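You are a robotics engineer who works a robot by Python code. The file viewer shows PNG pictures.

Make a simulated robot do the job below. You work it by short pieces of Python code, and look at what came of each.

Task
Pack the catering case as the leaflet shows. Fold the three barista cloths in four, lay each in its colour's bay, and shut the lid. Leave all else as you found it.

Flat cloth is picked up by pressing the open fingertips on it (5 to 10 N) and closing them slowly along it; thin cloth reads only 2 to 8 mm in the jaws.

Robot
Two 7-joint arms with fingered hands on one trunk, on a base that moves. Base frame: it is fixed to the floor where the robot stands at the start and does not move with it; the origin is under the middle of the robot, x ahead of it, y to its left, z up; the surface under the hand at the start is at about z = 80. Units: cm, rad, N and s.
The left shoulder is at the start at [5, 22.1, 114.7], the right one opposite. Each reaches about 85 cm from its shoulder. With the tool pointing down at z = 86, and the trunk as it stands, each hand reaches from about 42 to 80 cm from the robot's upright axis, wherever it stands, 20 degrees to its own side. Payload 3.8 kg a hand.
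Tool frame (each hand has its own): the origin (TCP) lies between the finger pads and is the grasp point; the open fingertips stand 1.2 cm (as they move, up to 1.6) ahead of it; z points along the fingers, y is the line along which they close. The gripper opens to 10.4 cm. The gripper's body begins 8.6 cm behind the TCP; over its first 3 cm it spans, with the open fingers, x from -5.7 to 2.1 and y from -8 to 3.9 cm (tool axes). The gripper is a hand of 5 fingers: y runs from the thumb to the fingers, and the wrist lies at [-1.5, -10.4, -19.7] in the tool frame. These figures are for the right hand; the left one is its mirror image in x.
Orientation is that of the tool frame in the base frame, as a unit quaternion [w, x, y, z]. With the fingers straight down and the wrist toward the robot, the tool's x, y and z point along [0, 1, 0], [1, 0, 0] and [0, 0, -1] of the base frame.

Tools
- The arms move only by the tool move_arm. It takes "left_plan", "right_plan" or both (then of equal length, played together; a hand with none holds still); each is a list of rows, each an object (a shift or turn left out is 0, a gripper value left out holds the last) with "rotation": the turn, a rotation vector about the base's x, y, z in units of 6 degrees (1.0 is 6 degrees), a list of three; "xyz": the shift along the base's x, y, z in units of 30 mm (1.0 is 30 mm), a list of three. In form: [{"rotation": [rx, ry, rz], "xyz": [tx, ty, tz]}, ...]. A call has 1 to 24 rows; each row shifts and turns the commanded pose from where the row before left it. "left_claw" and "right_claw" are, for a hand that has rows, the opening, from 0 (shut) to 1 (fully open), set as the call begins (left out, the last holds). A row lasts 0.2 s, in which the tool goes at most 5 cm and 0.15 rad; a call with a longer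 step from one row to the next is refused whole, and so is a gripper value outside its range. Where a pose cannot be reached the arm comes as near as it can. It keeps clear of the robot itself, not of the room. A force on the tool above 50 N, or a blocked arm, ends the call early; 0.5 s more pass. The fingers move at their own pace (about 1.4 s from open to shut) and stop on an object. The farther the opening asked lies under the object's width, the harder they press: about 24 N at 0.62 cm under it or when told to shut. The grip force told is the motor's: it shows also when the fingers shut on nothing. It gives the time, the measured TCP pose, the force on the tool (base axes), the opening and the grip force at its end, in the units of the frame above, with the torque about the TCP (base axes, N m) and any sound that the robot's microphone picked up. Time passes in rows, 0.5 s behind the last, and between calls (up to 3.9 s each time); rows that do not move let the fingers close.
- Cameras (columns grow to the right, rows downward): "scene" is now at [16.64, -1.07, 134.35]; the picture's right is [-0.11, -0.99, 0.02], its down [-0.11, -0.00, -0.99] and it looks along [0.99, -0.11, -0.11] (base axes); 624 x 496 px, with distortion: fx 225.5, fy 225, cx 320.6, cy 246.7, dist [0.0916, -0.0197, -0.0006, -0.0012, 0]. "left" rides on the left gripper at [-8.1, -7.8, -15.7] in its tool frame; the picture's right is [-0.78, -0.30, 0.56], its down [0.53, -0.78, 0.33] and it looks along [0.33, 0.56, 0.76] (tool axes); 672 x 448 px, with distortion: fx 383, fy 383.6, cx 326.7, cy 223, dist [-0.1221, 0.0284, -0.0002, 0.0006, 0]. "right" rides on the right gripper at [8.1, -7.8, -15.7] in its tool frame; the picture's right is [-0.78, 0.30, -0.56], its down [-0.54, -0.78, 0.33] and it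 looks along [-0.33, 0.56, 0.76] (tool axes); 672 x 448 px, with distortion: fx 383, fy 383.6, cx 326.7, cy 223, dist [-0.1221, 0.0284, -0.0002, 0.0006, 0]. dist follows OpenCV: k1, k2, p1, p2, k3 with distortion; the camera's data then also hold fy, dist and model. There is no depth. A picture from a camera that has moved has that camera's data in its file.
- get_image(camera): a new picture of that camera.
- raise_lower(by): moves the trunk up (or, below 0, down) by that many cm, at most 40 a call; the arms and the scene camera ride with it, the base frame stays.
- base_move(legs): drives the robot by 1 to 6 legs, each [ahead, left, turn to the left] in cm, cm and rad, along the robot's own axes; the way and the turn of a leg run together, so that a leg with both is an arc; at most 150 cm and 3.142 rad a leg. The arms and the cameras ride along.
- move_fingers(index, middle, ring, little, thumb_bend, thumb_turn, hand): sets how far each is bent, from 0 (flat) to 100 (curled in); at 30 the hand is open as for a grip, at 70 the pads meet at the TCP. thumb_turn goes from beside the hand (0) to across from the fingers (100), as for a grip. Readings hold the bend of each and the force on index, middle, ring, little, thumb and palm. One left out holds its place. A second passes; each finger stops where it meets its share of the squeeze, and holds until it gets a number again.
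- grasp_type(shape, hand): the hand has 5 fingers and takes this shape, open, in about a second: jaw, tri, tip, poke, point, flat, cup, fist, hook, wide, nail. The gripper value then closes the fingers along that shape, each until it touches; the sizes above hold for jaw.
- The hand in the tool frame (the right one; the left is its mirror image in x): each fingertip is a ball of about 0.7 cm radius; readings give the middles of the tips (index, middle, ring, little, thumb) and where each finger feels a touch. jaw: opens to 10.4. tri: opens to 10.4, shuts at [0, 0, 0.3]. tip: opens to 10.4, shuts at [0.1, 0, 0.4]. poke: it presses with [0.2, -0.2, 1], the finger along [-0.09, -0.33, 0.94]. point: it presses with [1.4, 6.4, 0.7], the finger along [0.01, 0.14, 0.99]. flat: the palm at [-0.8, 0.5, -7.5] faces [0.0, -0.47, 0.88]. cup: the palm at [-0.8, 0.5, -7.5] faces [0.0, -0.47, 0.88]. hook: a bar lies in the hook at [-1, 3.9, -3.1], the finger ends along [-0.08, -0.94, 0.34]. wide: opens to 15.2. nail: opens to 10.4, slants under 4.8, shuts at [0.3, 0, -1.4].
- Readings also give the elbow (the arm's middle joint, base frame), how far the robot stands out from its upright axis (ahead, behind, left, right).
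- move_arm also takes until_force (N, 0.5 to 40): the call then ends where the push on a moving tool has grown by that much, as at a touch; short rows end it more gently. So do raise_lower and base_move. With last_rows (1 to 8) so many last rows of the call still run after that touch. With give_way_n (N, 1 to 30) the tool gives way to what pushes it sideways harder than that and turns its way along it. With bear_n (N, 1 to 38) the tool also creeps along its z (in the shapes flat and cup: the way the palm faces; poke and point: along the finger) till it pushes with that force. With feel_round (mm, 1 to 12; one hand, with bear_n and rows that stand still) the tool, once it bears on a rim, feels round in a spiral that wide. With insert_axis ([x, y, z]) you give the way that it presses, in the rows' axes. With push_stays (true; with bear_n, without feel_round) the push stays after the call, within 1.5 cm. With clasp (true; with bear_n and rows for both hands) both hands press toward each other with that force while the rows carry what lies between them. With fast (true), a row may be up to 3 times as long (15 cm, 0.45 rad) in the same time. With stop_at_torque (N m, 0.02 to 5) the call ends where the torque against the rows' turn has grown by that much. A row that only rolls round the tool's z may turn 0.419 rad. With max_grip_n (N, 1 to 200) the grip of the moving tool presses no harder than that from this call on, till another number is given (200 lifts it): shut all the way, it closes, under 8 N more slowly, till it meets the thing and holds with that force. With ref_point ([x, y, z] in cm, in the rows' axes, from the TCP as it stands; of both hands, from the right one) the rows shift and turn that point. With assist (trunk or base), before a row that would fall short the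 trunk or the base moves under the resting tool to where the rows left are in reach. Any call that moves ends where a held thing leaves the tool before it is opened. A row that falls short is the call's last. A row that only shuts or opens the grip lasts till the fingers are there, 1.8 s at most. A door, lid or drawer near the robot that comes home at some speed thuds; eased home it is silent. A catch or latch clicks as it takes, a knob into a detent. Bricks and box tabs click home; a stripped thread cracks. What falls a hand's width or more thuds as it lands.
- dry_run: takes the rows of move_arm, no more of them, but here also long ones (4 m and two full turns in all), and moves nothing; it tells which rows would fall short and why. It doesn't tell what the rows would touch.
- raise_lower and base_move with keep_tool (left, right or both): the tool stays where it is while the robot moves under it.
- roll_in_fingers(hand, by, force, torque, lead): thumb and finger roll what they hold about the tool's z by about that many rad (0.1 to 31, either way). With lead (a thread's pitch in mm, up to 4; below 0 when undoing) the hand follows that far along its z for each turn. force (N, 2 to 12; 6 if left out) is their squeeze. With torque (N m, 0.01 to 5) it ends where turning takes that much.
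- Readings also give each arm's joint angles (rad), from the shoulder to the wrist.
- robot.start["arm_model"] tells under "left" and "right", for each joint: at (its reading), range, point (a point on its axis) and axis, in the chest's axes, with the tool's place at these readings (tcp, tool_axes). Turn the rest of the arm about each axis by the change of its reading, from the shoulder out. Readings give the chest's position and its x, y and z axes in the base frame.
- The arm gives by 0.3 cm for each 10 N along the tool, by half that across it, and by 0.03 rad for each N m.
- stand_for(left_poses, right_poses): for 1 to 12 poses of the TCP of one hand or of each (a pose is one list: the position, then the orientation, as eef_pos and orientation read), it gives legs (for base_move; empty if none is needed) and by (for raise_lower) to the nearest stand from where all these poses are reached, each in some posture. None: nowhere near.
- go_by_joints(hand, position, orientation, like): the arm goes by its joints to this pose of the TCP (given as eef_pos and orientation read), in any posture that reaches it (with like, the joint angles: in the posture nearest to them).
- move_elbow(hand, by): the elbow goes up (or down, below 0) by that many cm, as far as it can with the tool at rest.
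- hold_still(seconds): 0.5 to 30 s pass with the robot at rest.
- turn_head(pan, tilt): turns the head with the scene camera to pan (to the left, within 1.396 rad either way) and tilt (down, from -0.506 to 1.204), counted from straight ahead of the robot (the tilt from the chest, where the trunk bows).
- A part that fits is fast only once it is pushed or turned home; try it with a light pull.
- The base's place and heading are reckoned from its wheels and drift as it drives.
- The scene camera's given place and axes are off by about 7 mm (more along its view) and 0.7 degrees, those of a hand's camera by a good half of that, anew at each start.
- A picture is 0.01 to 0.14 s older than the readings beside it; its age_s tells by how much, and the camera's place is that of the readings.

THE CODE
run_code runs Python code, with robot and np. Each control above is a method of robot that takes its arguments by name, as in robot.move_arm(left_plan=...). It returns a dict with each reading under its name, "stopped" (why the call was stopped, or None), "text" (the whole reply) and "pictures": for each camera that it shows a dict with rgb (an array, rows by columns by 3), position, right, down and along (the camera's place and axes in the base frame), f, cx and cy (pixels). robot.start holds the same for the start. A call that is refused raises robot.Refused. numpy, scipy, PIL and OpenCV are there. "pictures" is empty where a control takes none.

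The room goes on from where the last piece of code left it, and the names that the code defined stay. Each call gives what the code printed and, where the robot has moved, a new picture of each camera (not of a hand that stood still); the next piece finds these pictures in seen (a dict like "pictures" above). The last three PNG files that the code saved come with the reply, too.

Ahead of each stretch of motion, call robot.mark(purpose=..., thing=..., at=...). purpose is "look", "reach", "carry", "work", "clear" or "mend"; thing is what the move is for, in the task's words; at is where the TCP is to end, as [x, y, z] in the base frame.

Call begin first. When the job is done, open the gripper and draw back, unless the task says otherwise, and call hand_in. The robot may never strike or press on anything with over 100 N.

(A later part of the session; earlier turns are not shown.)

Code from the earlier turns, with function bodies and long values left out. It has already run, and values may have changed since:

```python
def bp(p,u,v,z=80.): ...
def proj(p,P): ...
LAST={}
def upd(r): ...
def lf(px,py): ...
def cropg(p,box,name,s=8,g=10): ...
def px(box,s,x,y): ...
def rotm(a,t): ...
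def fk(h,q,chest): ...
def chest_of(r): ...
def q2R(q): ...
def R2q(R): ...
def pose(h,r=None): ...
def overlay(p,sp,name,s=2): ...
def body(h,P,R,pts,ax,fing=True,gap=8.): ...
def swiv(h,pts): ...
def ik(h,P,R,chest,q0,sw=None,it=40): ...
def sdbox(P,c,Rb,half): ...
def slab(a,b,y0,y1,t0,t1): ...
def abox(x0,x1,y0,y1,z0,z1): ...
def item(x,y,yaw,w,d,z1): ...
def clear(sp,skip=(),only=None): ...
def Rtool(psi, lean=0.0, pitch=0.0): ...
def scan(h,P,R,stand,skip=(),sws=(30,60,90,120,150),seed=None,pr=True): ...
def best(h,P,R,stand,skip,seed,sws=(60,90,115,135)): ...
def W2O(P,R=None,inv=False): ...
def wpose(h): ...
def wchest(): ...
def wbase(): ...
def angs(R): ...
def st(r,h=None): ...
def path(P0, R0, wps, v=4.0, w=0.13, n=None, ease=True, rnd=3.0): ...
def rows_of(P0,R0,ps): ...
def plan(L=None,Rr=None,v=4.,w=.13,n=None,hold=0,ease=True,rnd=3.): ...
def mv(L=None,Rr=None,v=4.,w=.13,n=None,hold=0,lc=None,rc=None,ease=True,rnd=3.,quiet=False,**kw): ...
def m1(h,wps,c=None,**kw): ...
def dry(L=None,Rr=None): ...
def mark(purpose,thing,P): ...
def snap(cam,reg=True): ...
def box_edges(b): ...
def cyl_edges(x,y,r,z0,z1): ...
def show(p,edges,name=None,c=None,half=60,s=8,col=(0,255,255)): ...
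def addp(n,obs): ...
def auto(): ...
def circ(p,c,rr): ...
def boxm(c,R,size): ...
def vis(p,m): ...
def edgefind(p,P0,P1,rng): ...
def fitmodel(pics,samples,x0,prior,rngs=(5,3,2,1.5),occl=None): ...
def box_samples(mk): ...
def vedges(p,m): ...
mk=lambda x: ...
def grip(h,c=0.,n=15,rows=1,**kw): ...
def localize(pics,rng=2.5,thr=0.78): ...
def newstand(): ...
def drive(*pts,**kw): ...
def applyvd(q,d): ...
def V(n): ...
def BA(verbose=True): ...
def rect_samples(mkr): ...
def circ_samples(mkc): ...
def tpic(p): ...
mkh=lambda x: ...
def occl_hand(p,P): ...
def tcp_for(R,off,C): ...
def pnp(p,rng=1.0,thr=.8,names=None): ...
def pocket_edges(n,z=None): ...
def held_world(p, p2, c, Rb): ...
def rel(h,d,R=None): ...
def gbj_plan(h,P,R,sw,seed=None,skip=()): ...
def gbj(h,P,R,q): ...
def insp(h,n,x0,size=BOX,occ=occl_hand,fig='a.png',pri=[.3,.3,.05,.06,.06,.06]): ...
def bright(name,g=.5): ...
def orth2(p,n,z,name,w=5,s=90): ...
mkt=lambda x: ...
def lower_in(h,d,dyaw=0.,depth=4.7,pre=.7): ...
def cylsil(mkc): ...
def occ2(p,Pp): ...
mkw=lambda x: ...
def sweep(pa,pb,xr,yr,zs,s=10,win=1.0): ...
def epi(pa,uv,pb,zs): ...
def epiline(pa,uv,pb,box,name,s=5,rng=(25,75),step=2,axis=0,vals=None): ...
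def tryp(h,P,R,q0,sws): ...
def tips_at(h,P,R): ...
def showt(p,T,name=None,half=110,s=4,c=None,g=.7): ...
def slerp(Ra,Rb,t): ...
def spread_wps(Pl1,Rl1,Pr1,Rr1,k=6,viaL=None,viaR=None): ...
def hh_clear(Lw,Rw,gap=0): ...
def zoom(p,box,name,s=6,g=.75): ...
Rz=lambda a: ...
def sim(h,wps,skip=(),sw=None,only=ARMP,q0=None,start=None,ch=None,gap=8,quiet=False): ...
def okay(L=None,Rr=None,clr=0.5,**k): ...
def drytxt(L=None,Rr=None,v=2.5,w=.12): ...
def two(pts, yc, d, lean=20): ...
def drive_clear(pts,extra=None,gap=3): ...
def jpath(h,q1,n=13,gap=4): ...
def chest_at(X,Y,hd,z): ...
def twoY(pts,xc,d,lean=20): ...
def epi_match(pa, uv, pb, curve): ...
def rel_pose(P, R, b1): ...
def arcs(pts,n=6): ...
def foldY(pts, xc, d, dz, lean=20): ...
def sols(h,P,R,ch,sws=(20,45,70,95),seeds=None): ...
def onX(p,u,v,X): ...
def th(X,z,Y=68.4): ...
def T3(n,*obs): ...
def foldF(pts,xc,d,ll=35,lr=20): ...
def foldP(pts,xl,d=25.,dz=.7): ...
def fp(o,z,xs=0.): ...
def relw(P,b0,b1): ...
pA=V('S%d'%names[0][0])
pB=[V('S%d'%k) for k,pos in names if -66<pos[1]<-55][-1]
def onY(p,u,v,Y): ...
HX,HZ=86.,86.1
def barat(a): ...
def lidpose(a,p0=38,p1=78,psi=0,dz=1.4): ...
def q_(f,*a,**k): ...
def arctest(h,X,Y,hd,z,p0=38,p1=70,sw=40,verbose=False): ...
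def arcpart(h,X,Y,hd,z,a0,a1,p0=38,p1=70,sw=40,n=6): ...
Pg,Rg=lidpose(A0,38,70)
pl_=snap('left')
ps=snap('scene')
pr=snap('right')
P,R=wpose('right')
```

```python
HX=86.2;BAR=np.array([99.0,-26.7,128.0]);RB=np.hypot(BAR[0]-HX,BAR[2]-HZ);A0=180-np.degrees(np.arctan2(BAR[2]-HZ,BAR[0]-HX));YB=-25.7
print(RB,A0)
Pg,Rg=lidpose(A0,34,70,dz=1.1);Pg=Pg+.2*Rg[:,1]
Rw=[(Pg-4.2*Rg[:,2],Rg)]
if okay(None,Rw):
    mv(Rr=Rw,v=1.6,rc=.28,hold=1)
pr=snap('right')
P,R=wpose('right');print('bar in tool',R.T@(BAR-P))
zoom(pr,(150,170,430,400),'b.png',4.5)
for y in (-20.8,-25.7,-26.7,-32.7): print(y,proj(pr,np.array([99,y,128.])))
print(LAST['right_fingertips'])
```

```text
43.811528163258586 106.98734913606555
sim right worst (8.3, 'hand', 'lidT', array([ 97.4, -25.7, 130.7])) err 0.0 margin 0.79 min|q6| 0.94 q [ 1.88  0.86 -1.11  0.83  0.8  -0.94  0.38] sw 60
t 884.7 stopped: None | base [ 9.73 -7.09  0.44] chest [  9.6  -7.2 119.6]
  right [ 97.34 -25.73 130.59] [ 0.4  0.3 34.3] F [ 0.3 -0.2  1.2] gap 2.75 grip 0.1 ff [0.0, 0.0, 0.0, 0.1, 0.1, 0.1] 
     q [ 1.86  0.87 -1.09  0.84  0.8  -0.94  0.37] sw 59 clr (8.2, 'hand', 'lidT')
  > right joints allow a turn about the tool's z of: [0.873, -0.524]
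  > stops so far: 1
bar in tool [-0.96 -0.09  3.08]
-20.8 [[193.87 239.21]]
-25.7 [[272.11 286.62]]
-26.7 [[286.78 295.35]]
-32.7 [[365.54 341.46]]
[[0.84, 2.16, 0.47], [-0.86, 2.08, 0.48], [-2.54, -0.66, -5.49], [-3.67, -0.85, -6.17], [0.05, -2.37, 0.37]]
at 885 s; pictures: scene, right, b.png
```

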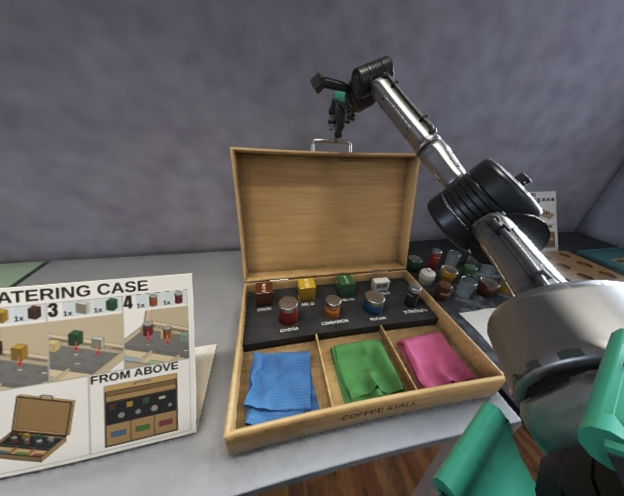

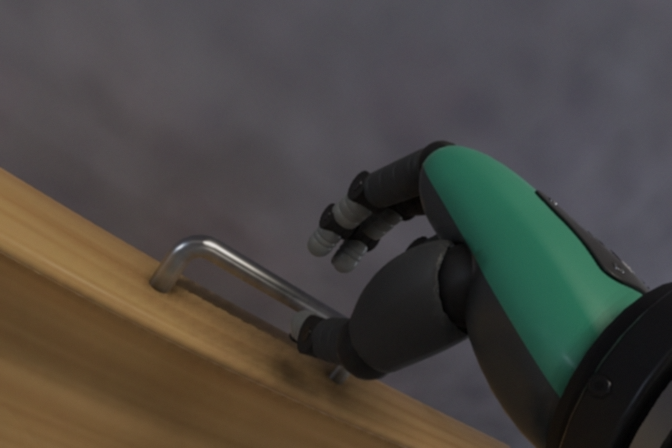

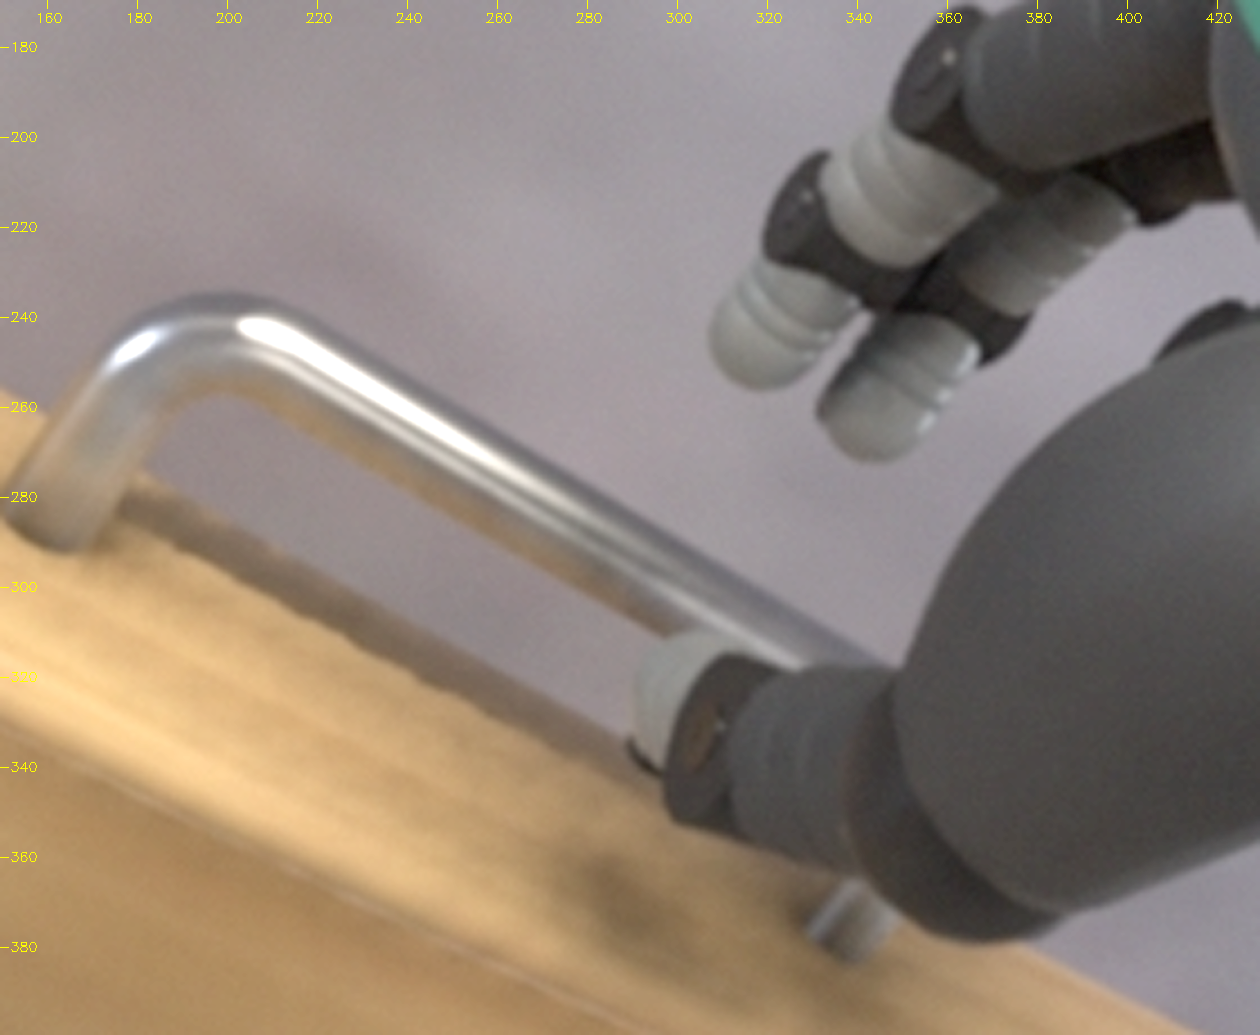

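```python
mv(Rr=[(Pg,Rg)],v=1.0,hold=1,until_force=6,quiet=True)
print(LAST['stopped'],LAST['right_force'],LAST['right_finger forces'],wpose('right')[0])
if LAST['stopped'] is None:
    r=grip('right',0.0,n=12,rows=2)
    print([l for l in LAST['text'].split('\n') if 'right_touch' in l])
```

```text
None [-0.9, -0.1, 1.4] [0.0, 0.0, 0.0, 0.1, 1.4, 0.0] [ 99.77 -25.78 127.39]
t 888.8 stopped: None | base [ 9.73 -7.09  0.44] chest [  9.6  -6.9 119.6]
  right [100.   -25.79 127.11] [-0.1  0.1 33.9] F [2.7 0.6 0.5] gap 0.0 grip 12.8 ff [13.2, 0.0, 0.0, 0.0, 12.5, 0.1] 
     q [ 1.82  0.8  -1.08  0.69  0.8  -0.84  0.34] sw 59 clr (4.6, 'hand', 'lidT')
  > right joints allow a turn about the tool's z of: [0.698, -0.349]
  > stops so far: 1
  tips [[0.93, 0.21, 0.37], [-0.94, -0.06, 0.06], [-2.46, -0.73, -5.74], [-3.56, -0.78, -6.42], [0.0, -0.93, 0.36]]
['right_touch: [[0.81, 0.08, -1.29], -, -, -, [-0.03, -0.84, -1.15]]']
at 889 s; pictures: scene, right
```

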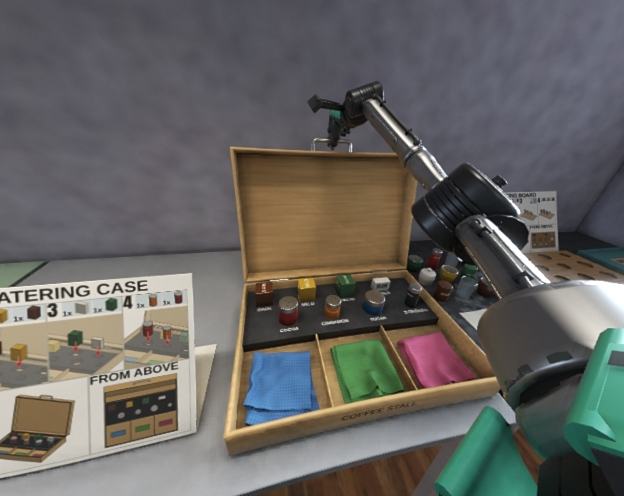

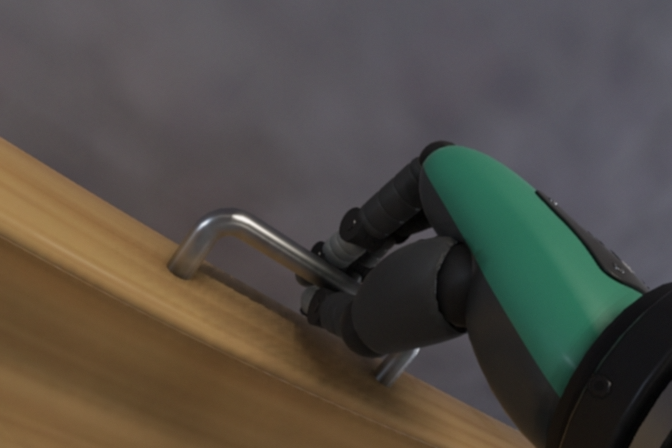

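```python
P,R=wpose('right');OFF=np.array([0,-.4,-1.5])
BAR=P+R@OFF;HX,HZ=86.0,86.1;YB=P[1]
RB=np.hypot(BAR[0]-HX,BAR[2]-HZ);A0=180-np.degrees(np.arctan2(BAR[2]-HZ,BAR[0]-HX));A1=4.3
print(BAR,RB,A0)
def lp(a,dr=0.,p0=34,p1=70):
    f=(A0-a)/(A0-A1);R=Rtool(0,0,p0+(p1-p0)*f)
    b=np.array([HX-(RB+dr)*np.cos(np.radians(a)),YB,HZ+(RB+dr)*np.sin(np.radians(a))])
    return b-R@OFF,R
def rep():
    P,R=wpose('right');b=P+R@OFF;a=np.arctan2(b[2]-HZ,HX-b[0]);hd=wbase()[2]
    F=np.array(LAST['right_force']);
    print('a',round(np.degrees(a),1),'r',round(np.hypot(b[2]-HZ,HX-b[0]),2),'F',F,'mean',LAST.get('right_mean force'),'Frad',round(-F[0]*np.cos(a)+F[2]*np.sin(a),1),'Ftan(open+)',round(F[0]*np.sin(a)+F[2]*np.cos(a),1),[l for l in LAST['text'].split('\n') if 'right_touch' in l])
Rw=[lp(a,-.05) for a in np.linspace(A0,95,5)[1:]]
t=drytxt(Rr=Rw,v=1.3);print(t)
if 'every row' in t:
    mark('work','lid',lp(78)[0]);mv(Rr=Rw,v=1.3,rnd=.3,hold=2);rep()
```

```text
[ 98.83 -25.78 128.13] 43.94696635471211 106.97924250970894
every row is in reach
t 891.4 stopped: None | base [ 9.73 -7.09  0.44] chest [  9.6  -7.1 119.7]
  right [ 90.92 -25.95 128.97] [-0.6 -0.5 38.1] F [ 1.1 -2.1  1.3] gap 0.0 grip 11.7 ff [10.2, 0.0, 0.0, 0.0, 11.9, 0.0] 
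     q [ 1.73  1.18 -1.1   1.4   0.72 -1.02  0.68] sw 67 clr (8.1, 'hand', 'lidT')
  > right joints allow a turn about the tool's z of: [1.571, -1.396]
  > stops so far: 1
a 94.8 r 43.96 F [ 1.6 -1.7  1.3] mean [2.37, -1.4, 1.09] Frad 1.4 Ftan(open+) 1.5 ['right_touch: [[0.74, 0.11, -1.48], -, -, -, [0.04, -0.79, -0.92]]']
at 891 s; pictures: scene, right
```

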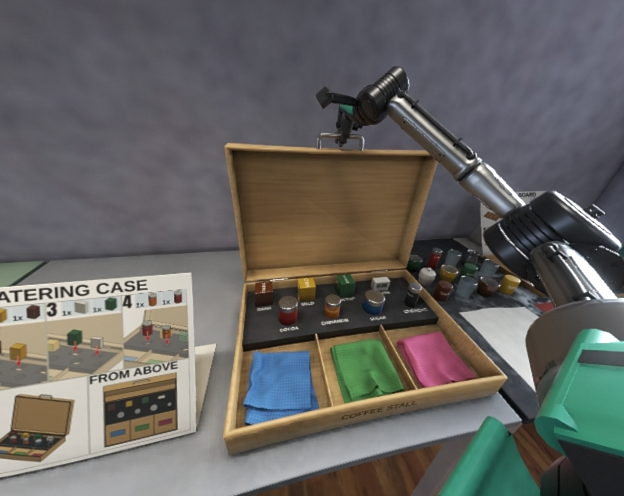

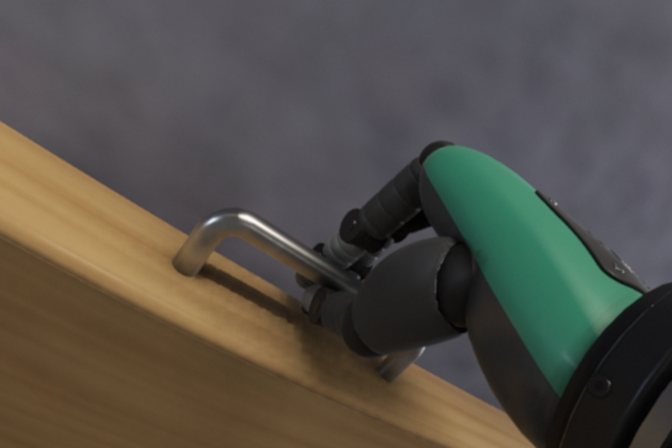

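```python
Rw=[lp(a,-.05) for a in np.linspace(95,79,5)[1:]]
t=drytxt(Rr=Rw,v=1.6);print(t)
if 'every row' in t:
    mv(Rr=Rw,v=1.6,rnd=.3,hold=2,max_grip_n=7,rc=0.);rep()
```

```text
every row is in reach
t 893.9 stopped: None | base [ 9.73 -7.09  0.44] chest [  9.6  -7.2 119.7]
  right [ 78.75 -25.85 128.28] [ 0.3 -0.1 43.4] F [ 0.4 -3.7 -0.8] gap 0.0 grip 6.8 ff [6.5, 0.0, 0.0, 0.1, 7.1, 0.0] 
     q [ 1.64  1.54 -1.05  2.    0.68 -1.12  0.96] sw 76 clr (17.1, 'hand', 'lidT')
  > right joints allow a turn about the tool's z of: [1.222, -3.491]
  > stops so far: 1
a 78.7 r 43.84 F [ 1.4 -3.4 -0.8] mean [1.0, -3.28, -0.85] Frad -1.1 Ftan(open+) 1.2 ['right_touch: [[0.78, -0.03, -1.72], -, -, -, [-0.04, -1.09, -1.89]]']
at 894 s; pictures: scene, right
```

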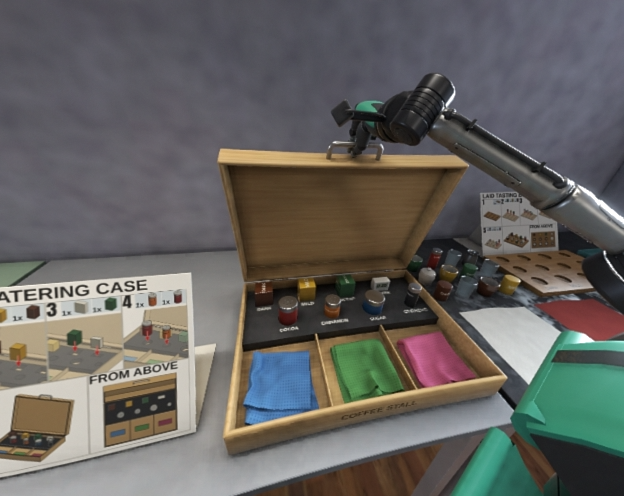

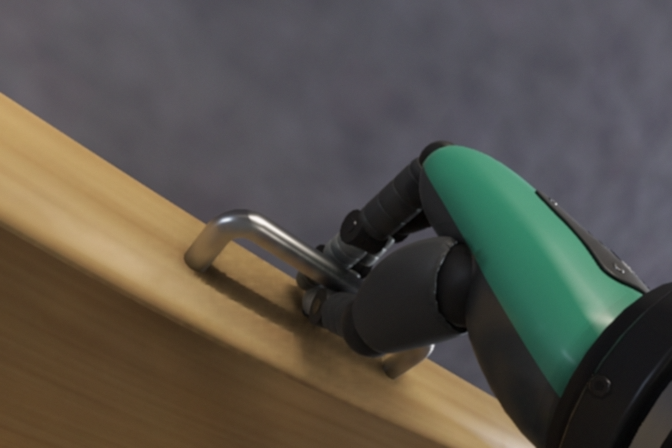

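```python
P0,R0=wpose('right')
r=robot.base_move(legs=[[-23,0,0]],keep_tool='right');upd(r)
print(r['stopped']);st(r);print(P0,wpose('right')[0]);rep()
ps=snap('scene');pl_=snap('left');pr=snap('right');localize([ps,pl_,pr],3.)
print(wbase(),wpose('right')[0]);rep()
```

```text
None
t 898.9 stopped: None | base [-10.11 -16.88   0.45] chest [-10.3 -16.9 119.7]
  left [17.44 29.33 96.04] [ 7.9 -0.   6.1] F [ 0.1 -0.5  0.6] gap 3.52 grip 0.1 ff [0.0, 0.0, 0.1, 0.0, 0.0, 0.1] 
     q [ 2.05  1.61 -2.11  2.23  1.16 -0.76  0.46] sw 92 clr (27.0, 'hand', 'table')
  right [ 79.49 -25.61 128.38] [ 0.5  0.  43.7] F [-1.1 -5.2  0.6] gap 0.0 grip 7.0 ff [5.3, 0.0, 0.0, 0.1, 10.6, 0.0] 
     q [ 1.75  0.75 -1.14  0.91  0.48 -0.81  0.74] sw 66 clr (16.5, 'hand', 'lidT')
  > stops so far: 1
[ 78.75 -25.85 128.28] [ 79.49 -25.61 128.38]
a 79.7 r 43.8 F [ 0.4 -5.3  0.6] mean [1.0, -3.28, -0.85] Frad 0.5 Ftan(open+) 0.5 ['right_touch: [[0.79, 0.11, -1.76], -, -, -, [0.05, -1.09, -1.92]]']
loc [0.771, -0.884, -0.015] [('S407', 20), ('L408', 4)] med 0.09 max 1.4
(np.float64(-10.560586951401975), np.float64(-17.22100117450125), np.float64(0.4452740700289983)) [ 79.04 -25.95 128.38]
a 79.1 r 43.88 F [ 0.4 -5.3  0.6] mean [1.0, -3.28, -0.85] Frad 0.5 Ftan(open+) 0.5 ['right_touch: [[0.79, 0.11, -1.76], -, -, -, [0.05, -1.09, -1.92]]']
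at 899 s; pictures: scene, right, left
```

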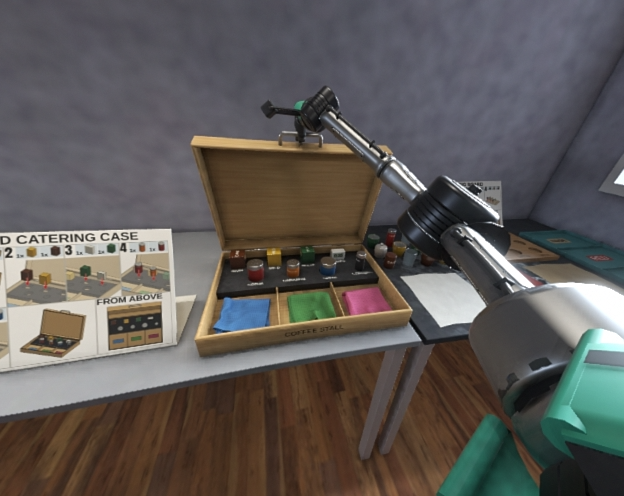

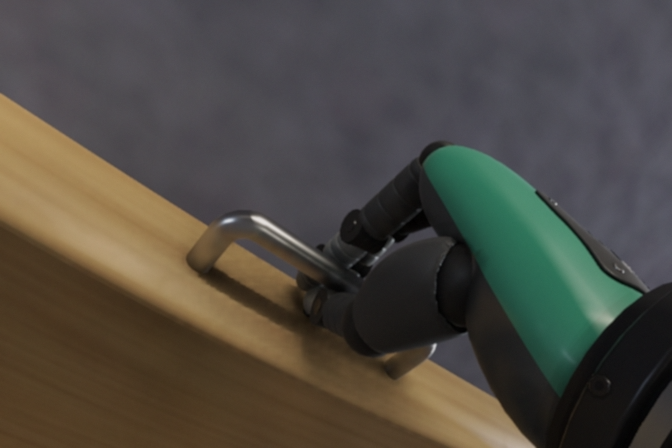

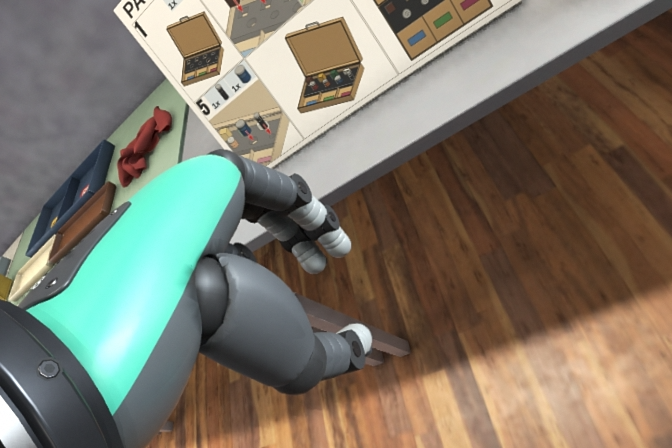

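```python
YB=-26.25
Rw=[lp(a,-.05) for a in np.linspace(79,42,9)[1:]]
t=drytxt(Rr=Rw,v=2.2);print(t);sim('right',Rw)
if 'every row' in t:
    mark('work','lid',lp(A1)[0]);mv(Rr=Rw,v=2.2,rnd=.3,hold=2,max_grip_n=10,rc=0.);rep()
```

```text
every row is in reach
sim right worst (18.5, 'hand', 'lidT', array([ 77.2, -26.1, 128. ])) err 0.0 margin 0.22 min|q6| 0.86 q [ 1.29  1.45 -1.26  2.29 -0.15 -1.29  1.61] sw 89
t 902.5 stopped: None | base [-10.55 -17.22   0.45] chest [-10.9 -17.2 119.6]
  right [ 54.87 -26.29 114.73] [-0.5 -0.3 56.8] F [-2.6 -7.4 -2.6] gap 0.0 grip 9.5 ff [7.7, 0.1, 0.0, 0.1, 30.2, 0.0] 
     q [ 1.28  1.46 -1.25  2.3  -0.15 -1.29  1.61] sw 89 clr (27.8, 'hand', 'cF')
  > right joints allow a turn about the tool's z of: [2.967, -1.047]
  > stops so far: 1
a 41.8 r 43.72 F [-0.5 -7.8 -2.6] mean [-0.29, -7.11, -2.27] Frad -1.4 Ftan(open+) -2.3 ['right_touch: [[0.86, -0.08, -1.77], -, -, -, [0.09, -0.8, 0.7]]']
at 903 s; pictures: scene, right
```

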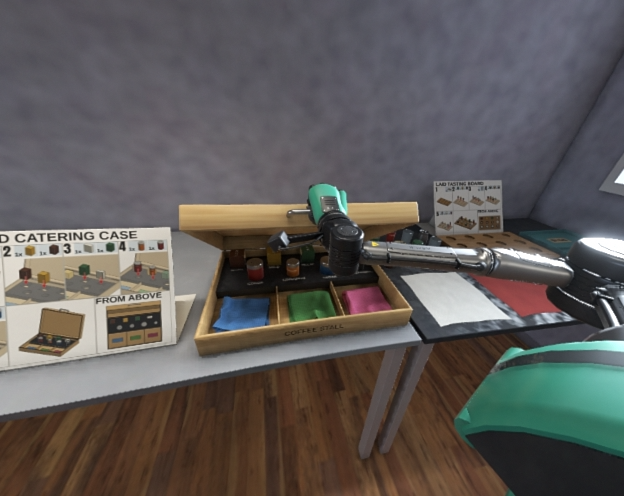

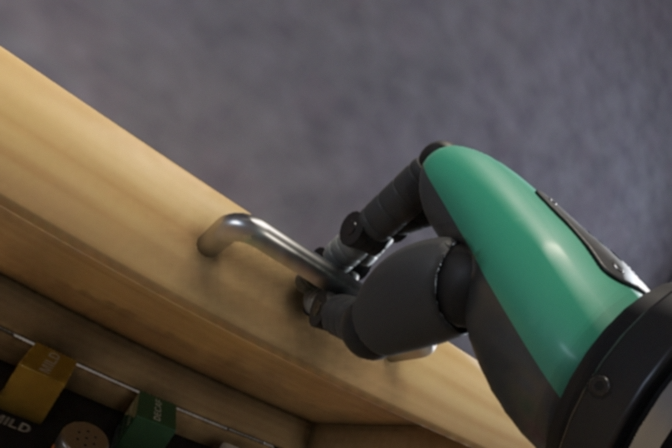

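```python
Rw=[]
for a,dr,y in [(39.5,.3,-26.55),(34,.35,-26.7),(28,.35,-26.8),(22,.35,-26.85),(16,.35,-26.9)]:
    YB=y;Rw.append(lp(a,dr))
t=drytxt(Rr=Rw,v=1.8);print(t);sim('right',Rw)
if 'every row' in t:
    mv(Rr=Rw,v=1.8,rnd=.3,hold=2);rep()
```

```text
every row is in reach
sim right worst (13.0, 'hand', 'cF', array([ 45. , -26.9,  98.1])) err 0.0 margin 0.1 min|q6| 1.32 q [ 0.89  1.34 -1.61  2.29 -0.91 -1.67  2.  ] sw 96
t 905.6 stopped: None | base [-10.55 -17.21   0.45] chest [-10.6 -17.1 119.6]
  right [ 45.43 -26.7   97.8 ] [ 0.4  0.3 65.7] F [ 9.9  0.9 -7. ] gap 0.0 grip 9.4 ff [10.0, 0.0, 0.0, 0.0, 13.6, 0.0] 
     q [ 0.89  1.33 -1.61  2.28 -0.9  -1.68  1.99] sw 95 clr (12.7, 'hand', 'cF')
  > right joints allow a turn about the tool's z of: [2.967, -4.887]
  > stops so far: 1
a 15.8 r 43.77 F [ 9.3  3.6 -7. ] mean [9.56, 3.63, -7.38] Frad -10.9 Ftan(open+) -4.2 ['right_touch: [[0.85, -0.18, -1.46], -, -, -, [0.12, -1.08, -1.13]]']
at 906 s; pictures: scene, right
```

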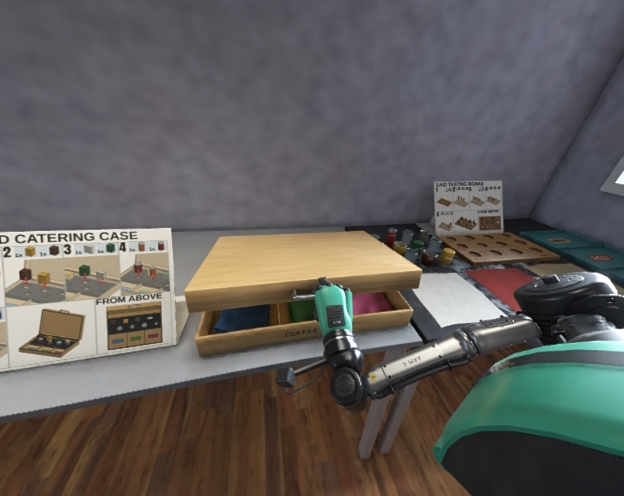

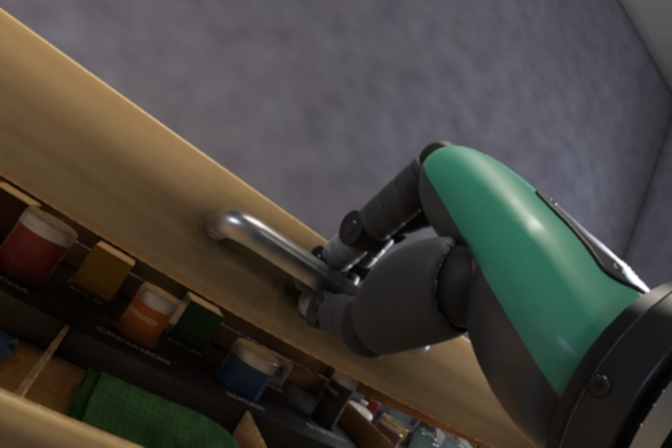

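```python
YB=-26.75
Rw=[lp(a,-.1) for a in (13,10,7.5)]
t=drytxt(Rr=Rw,v=1.1);print(t)
if 'every row' in t:
    mv(Rr=Rw,v=1.1,rnd=.3,hold=0,quiet=True);rep()
    mv(Rr=[lp(3.2,-.1)],n=14,ease=False,until_force=5,hold=0);rep()
    print([l for l in LAST['text'].split('\n') if 'sound' in l.lower() or 'hear' in l.lower()])
```

```text
every row is in reach
a 7.8 r 43.72 F [10.7  4.6 -5.3] mean [9.56, 3.63, -7.38] Frad -11.3 Ftan(open+) -3.8 ['right_touch: [[0.87, -0.09, -1.39], -, -, -, [0.12, -1.02, -1.26]]']
t 910.2 stopped: stopped in row 11 (right hand): the force on the tool changed by as much as was asked; the commanded pose now lies on the row's line, as far along as the tool got | base [-10.57 -17.22   0.45] chest [-10.8 -17.1 119.8]
  right [ 44.03 -26.87  89.88] [-1.2 -0.4 70. ] F [ 5.9  2.  -0.3] gap 0.0 grip 9.9 ff [11.4, 0.0, 0.1, 0.0, 12.0, 0.0] 
     q [ 0.74  1.14 -1.67  2.   -1.08 -1.79  2.15] sw 98 clr (6.8, 'hand', 'cF')
  > right joints allow a turn about the tool's z of: [2.443, -1.745]
  > stops so far: 1
  > stopped in row 11 (right hand): the force on the tool changed by as much as was asked; the commanded pose now lies on the row's line, as far along as the tool got
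a 5.1 r 43.69 F [ 5.1  3.5 -0.3] mean [9.56, 3.63, -7.38] Frad -5.1 Ftan(open+) 0.2 ['right_touch: [[0.88, -0.02, -1.4], -, -, -, [0.02, -0.84, -1.09]]']
[]
at 910 s; pictures: scene, right
```

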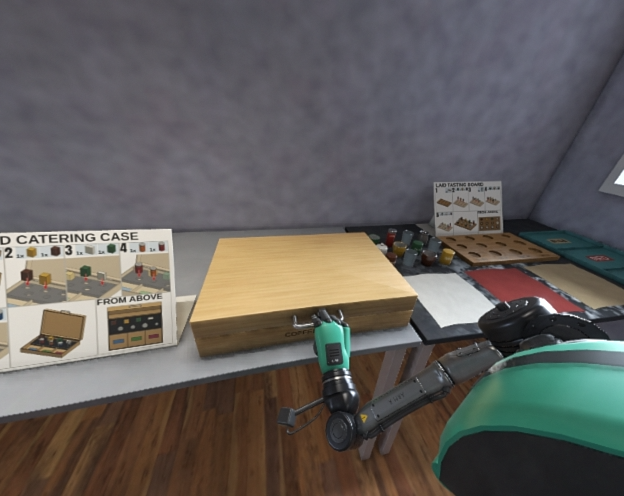

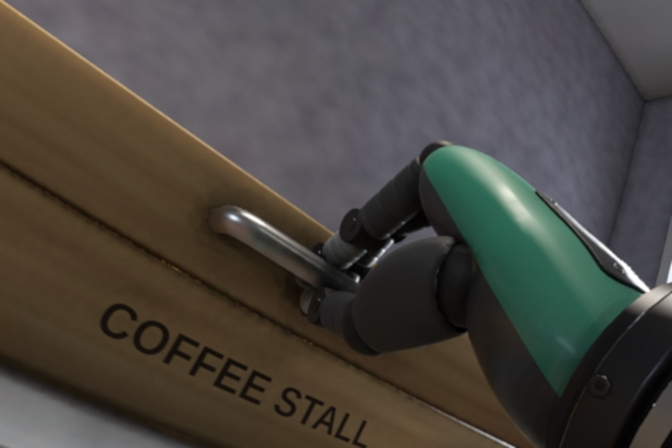

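```python
pr=snap('right');ps=snap('scene')
zoom(pr,(0,140,300,360),'a.png',4.5);zoom(ps,(180,220,430,370),'b.png',5.5)
print(LAST['text'][-500:])
```

```text
t the tool's z of: [2.443, -1.745]
trunk travel left (down, up): [-26.8, 18.8]
robot x, y, heading: [-6.4, -18.83, 0.739]
stands out: [51.2, 36.5, 58.0, 54.2]
chest position: [-6.63, -18.74, 119.77]
chest axes: [[0.7385, 0.6676, -0.0945], [-0.6706, 0.7418, 0.0003], [0.0703, 0.0631, 0.9955]]
head pan, tilt: [-0.66, 0.45]
stops so far: 1
stopped in row 11 (right hand): the force on the tool changed by as much as was asked; the commanded pose now lies on the row's line, as far along as the tool got
at 910 s; pictures: a.png, b.png
```

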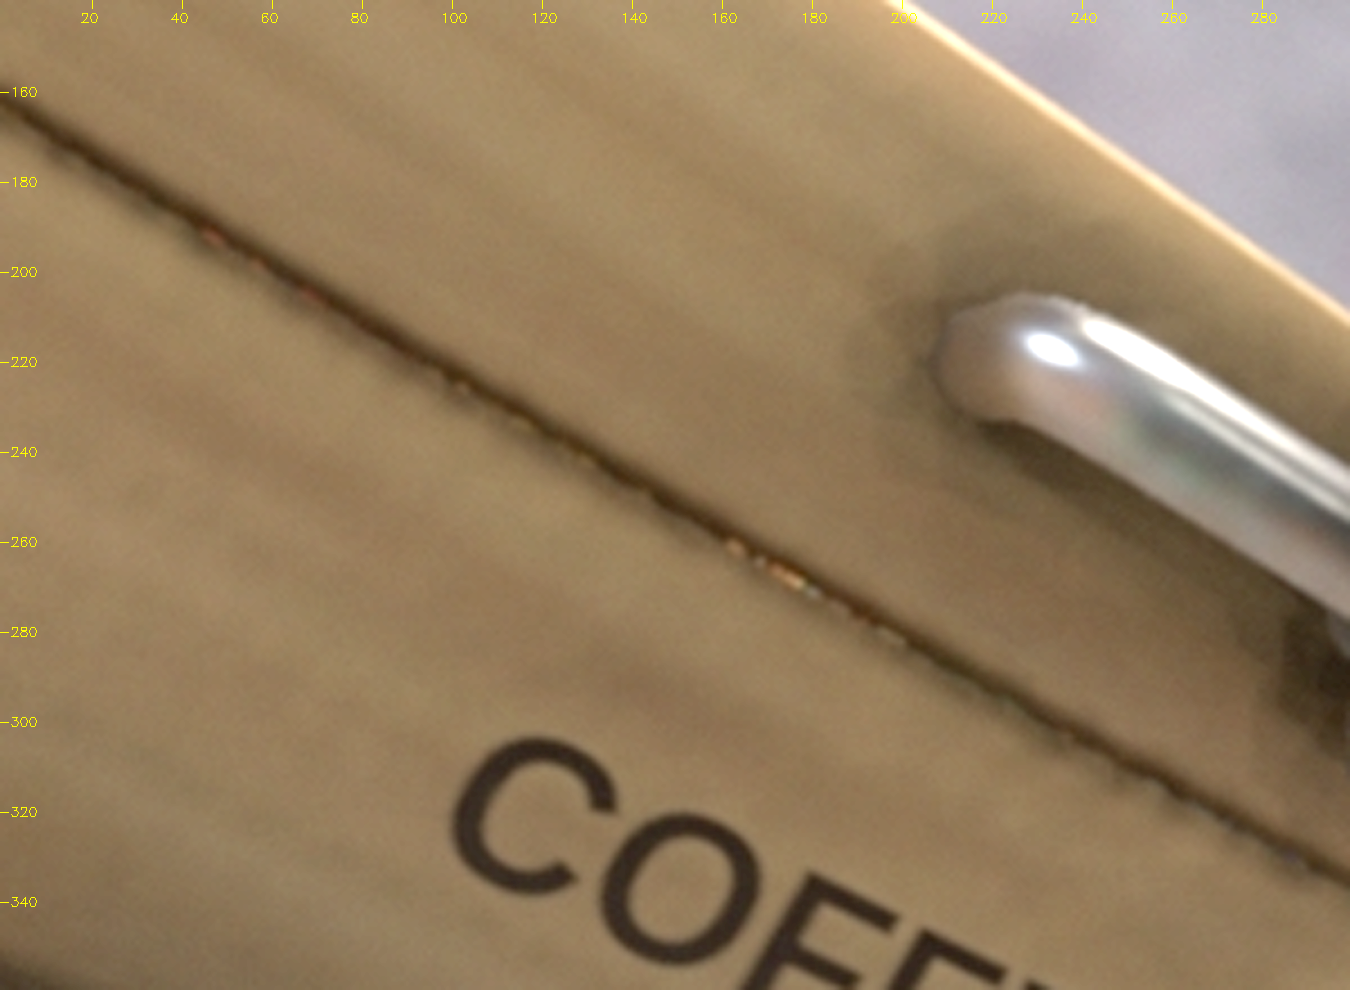

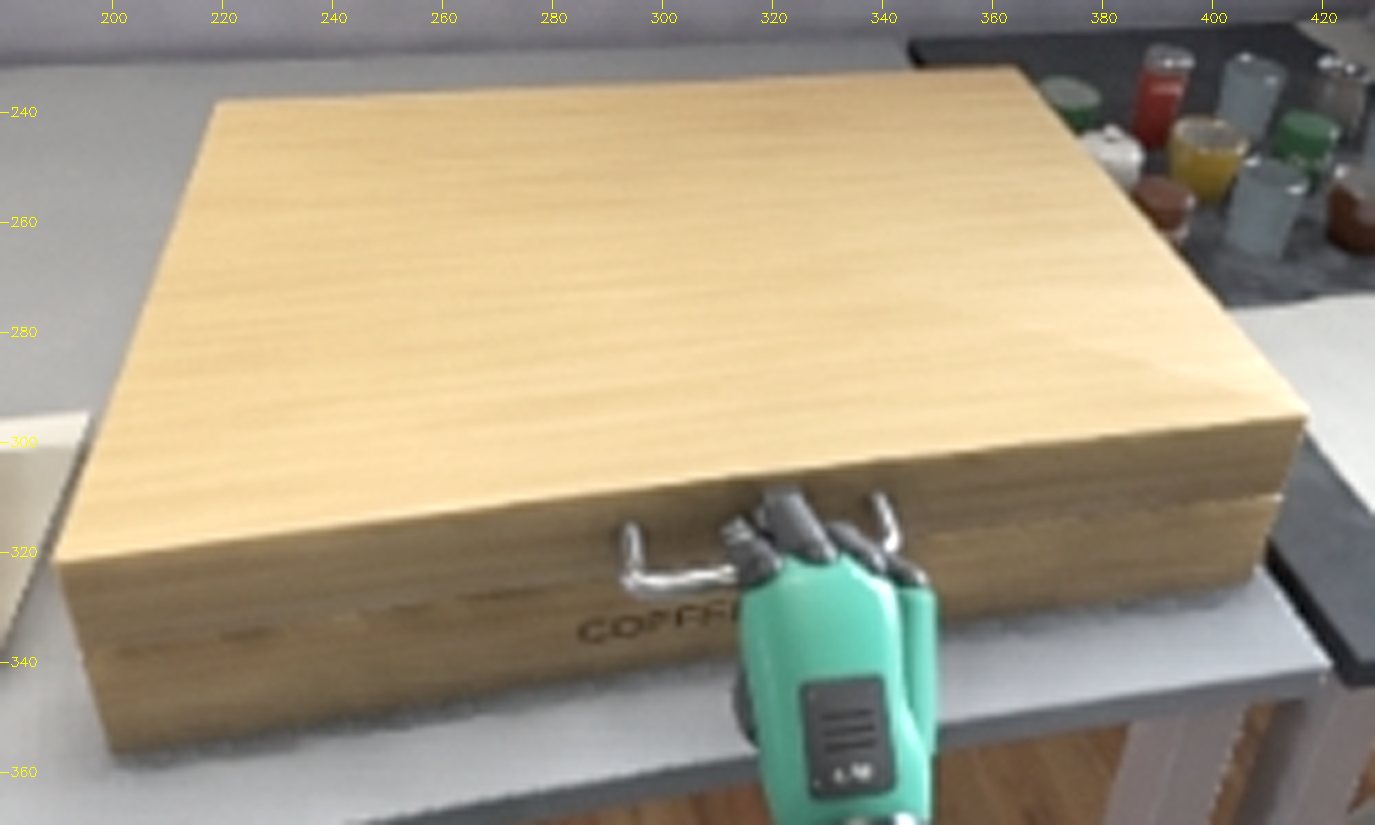

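```python
P,R=wpose('right')
mv(Rr=[(P+[0.1,0,-.45],R)],n=4,ease=False,until_force=6,quiet=True);rep()
print([l for l in LAST['text'].split('\n') if 'sound' in l.lower() or 'click' in l.lower()])
P2,R=wpose('right');print(P2-P)
mark('clear','lid',P+[-13,-3,6])
mv(Rr=[(P-.2*R[:,2]-.3*R[:,1],R)],n=3,rc=.36,quiet=True,max_grip_n=200)
print(LAST['right_force'],LAST['right_finger forces'],LAST['right_finger_gap'])
Rw=[(P-5*R[:,2]-.3*R[:,1],R),(P+[-10,-4,3],Rtool(-3,0,60))]
t=drytxt(Rr=Rw,v=2.);print(t)
if 'every row' in t and LAST['right_finger_gap']>2.5:
    mv(Rr=Rw,v=2.,hold=1)
```

```text
a 5.1 r 43.67 F [4.  1.8 5.4] mean [9.56, 3.63, -7.38] Frad -3.5 Ftan(open+) 5.7 ['right_touch: [[0.78, 0.11, -1.5], -, -, -, [0.02, -0.75, -0.94]]']
[]
[ 0.02  0.13 -0.02]
[-0.9, -0.1, -0.8] [0.0, 0.0, 0.0, 0.0, 0.0, 0.1] 1.99
every row is in reach
at 912 s; pictures: scene, right
```

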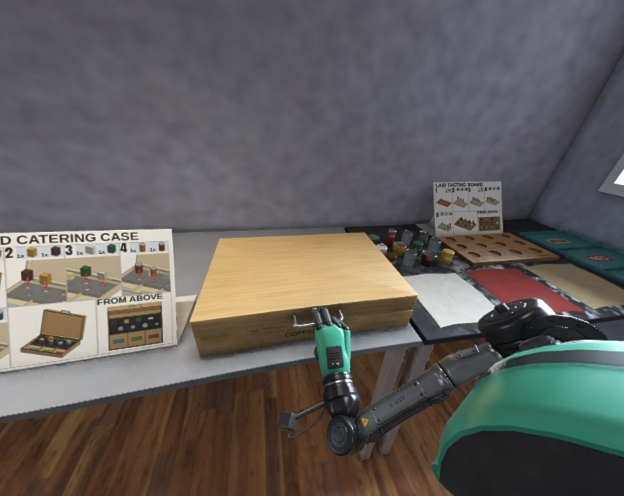

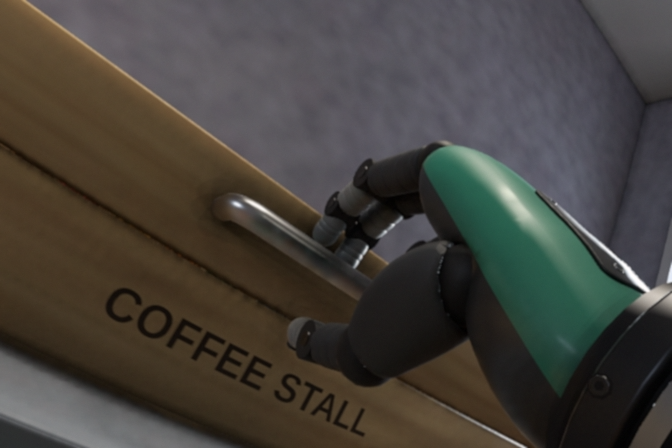

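```python
print(LAST['right_finger_gap'],LAST['right_fingertips'])
mv(Rr=Rw,v=1.8,rc=.6,hold=1)
ps=snap('scene');pr=snap('right')
zoom(ps,(180,220,430,370),'b.png',5.5)
```

```text
1.99 [[0.91, 1.71, 0.41], [-0.9, 1.52, 0.34], [-2.55, -0.62, -6.2], [-3.69, -0.55, -6.79], [0.03, -2.0, 0.26]]
t 914.9 stopped: None | base [-10.55 -17.21   0.45] chest [-10.9 -17.1 119.6]
  right [ 34.01 -31.    92.78] [-2.8  0.2 60.4] F [1.6 0.6 0.1] gap 6.25 grip 0.0 ff [0.1, 0.0, 0.1, 0.0, 0.0, 0.0] 
     q [ 0.61  1.35 -1.72  2.42 -1.11 -1.93  2.03] sw 95 clr (16.2, 'hand', 'cF')
  > right joints allow a turn about the tool's z of: [2.269, -0.698]
  > stops so far: 1
at 915 s; pictures: scene, right, b.png
```

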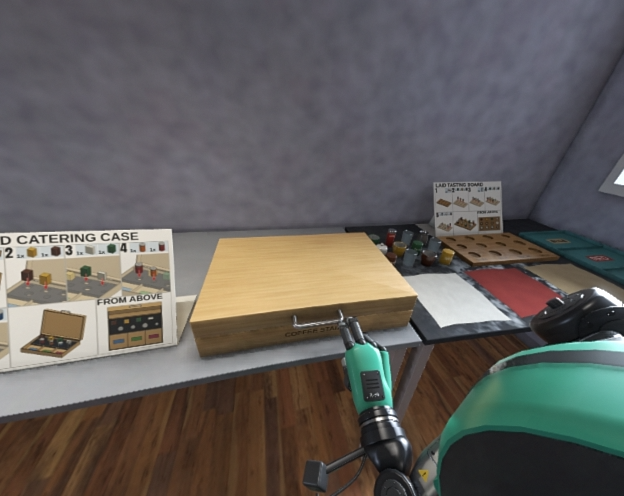

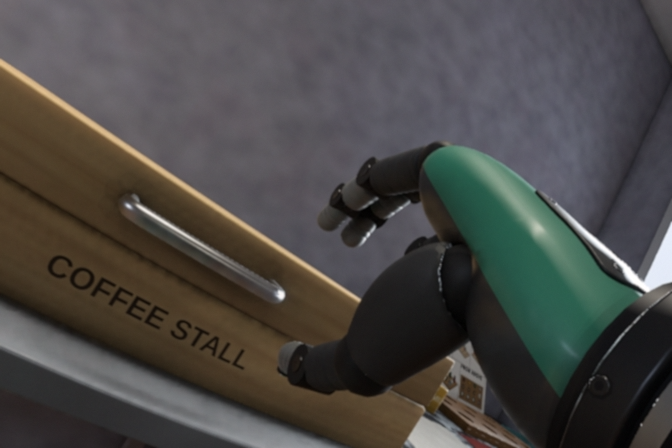

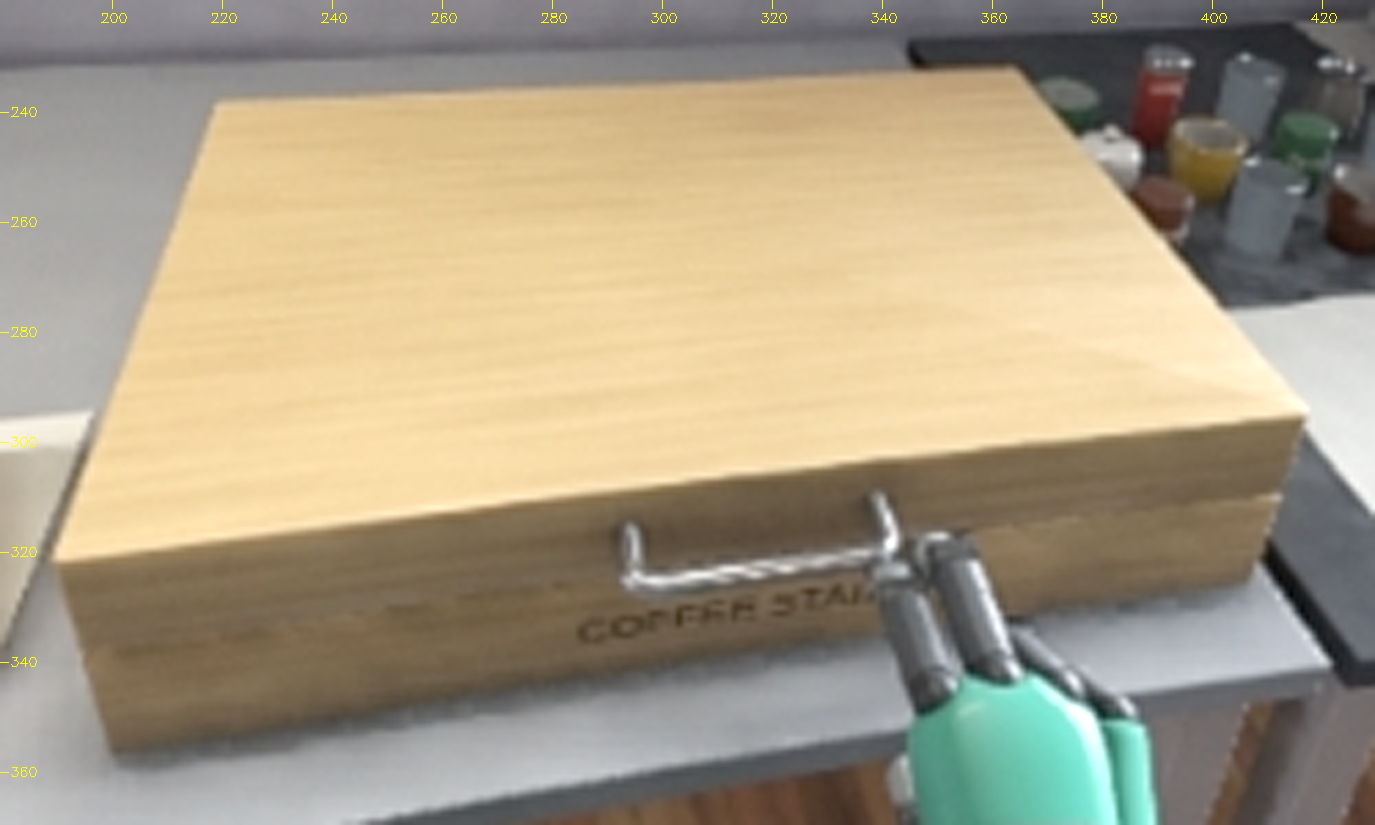

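```python
mark('clear','lid',[20.5,-37.5,92.8])
r=robot.base_move(legs=[[-15,0,0]]);upd(r);st(r)
```

```text
t 916.9 stopped: None | base [-23.57 -23.35   0.44] chest [-23.9 -23.6 119.7]
  left [ 3.86 22.63 96.02] [ 7.9 -0.   6.1] F [-0.5  0.5 -1. ] gap 3.52 grip 0.0 ff [0.1, 0.0, 0.0, 0.0, 0.0, 0.0] 
     q [ 2.05  1.61 -2.11  2.23  1.15 -0.76  0.47] sw 92 clr (37.2, 'hand', 'table')
  right [ 20.78 -37.41  92.79] [-2.8  0.2 60.4] F [-0.5 -0.6 -0.5] gap 6.25 grip 0.0 ff [0.0, 0.0, 0.0, 0.0, 0.0, 0.0] 
     q [ 0.61  1.35 -1.72  2.42 -1.11 -1.93  2.03] sw 95 clr (25.3, 'hand', 'table')
  > stops so far: 1
at 917 s; pictures: scene, right, left
```

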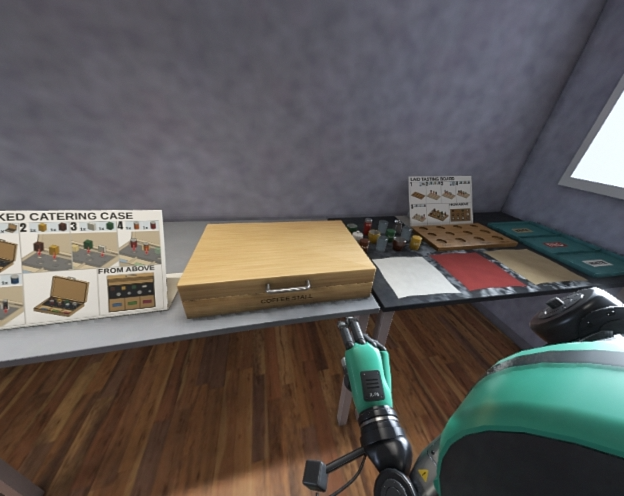

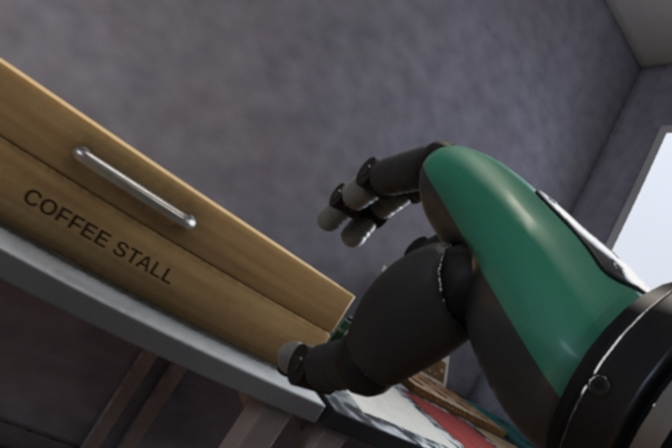

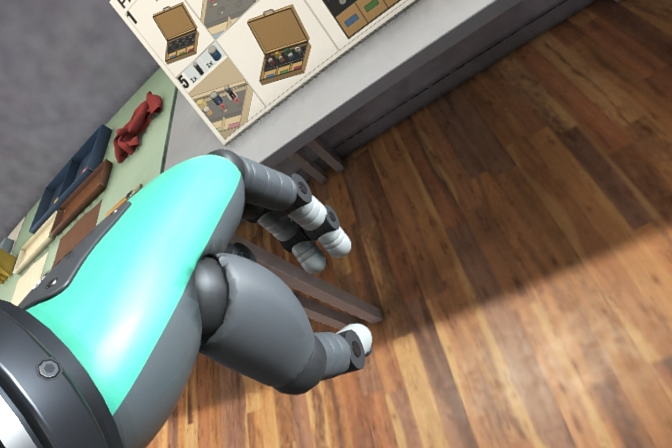

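Request:
hand_in()

```text
Handed in.
```

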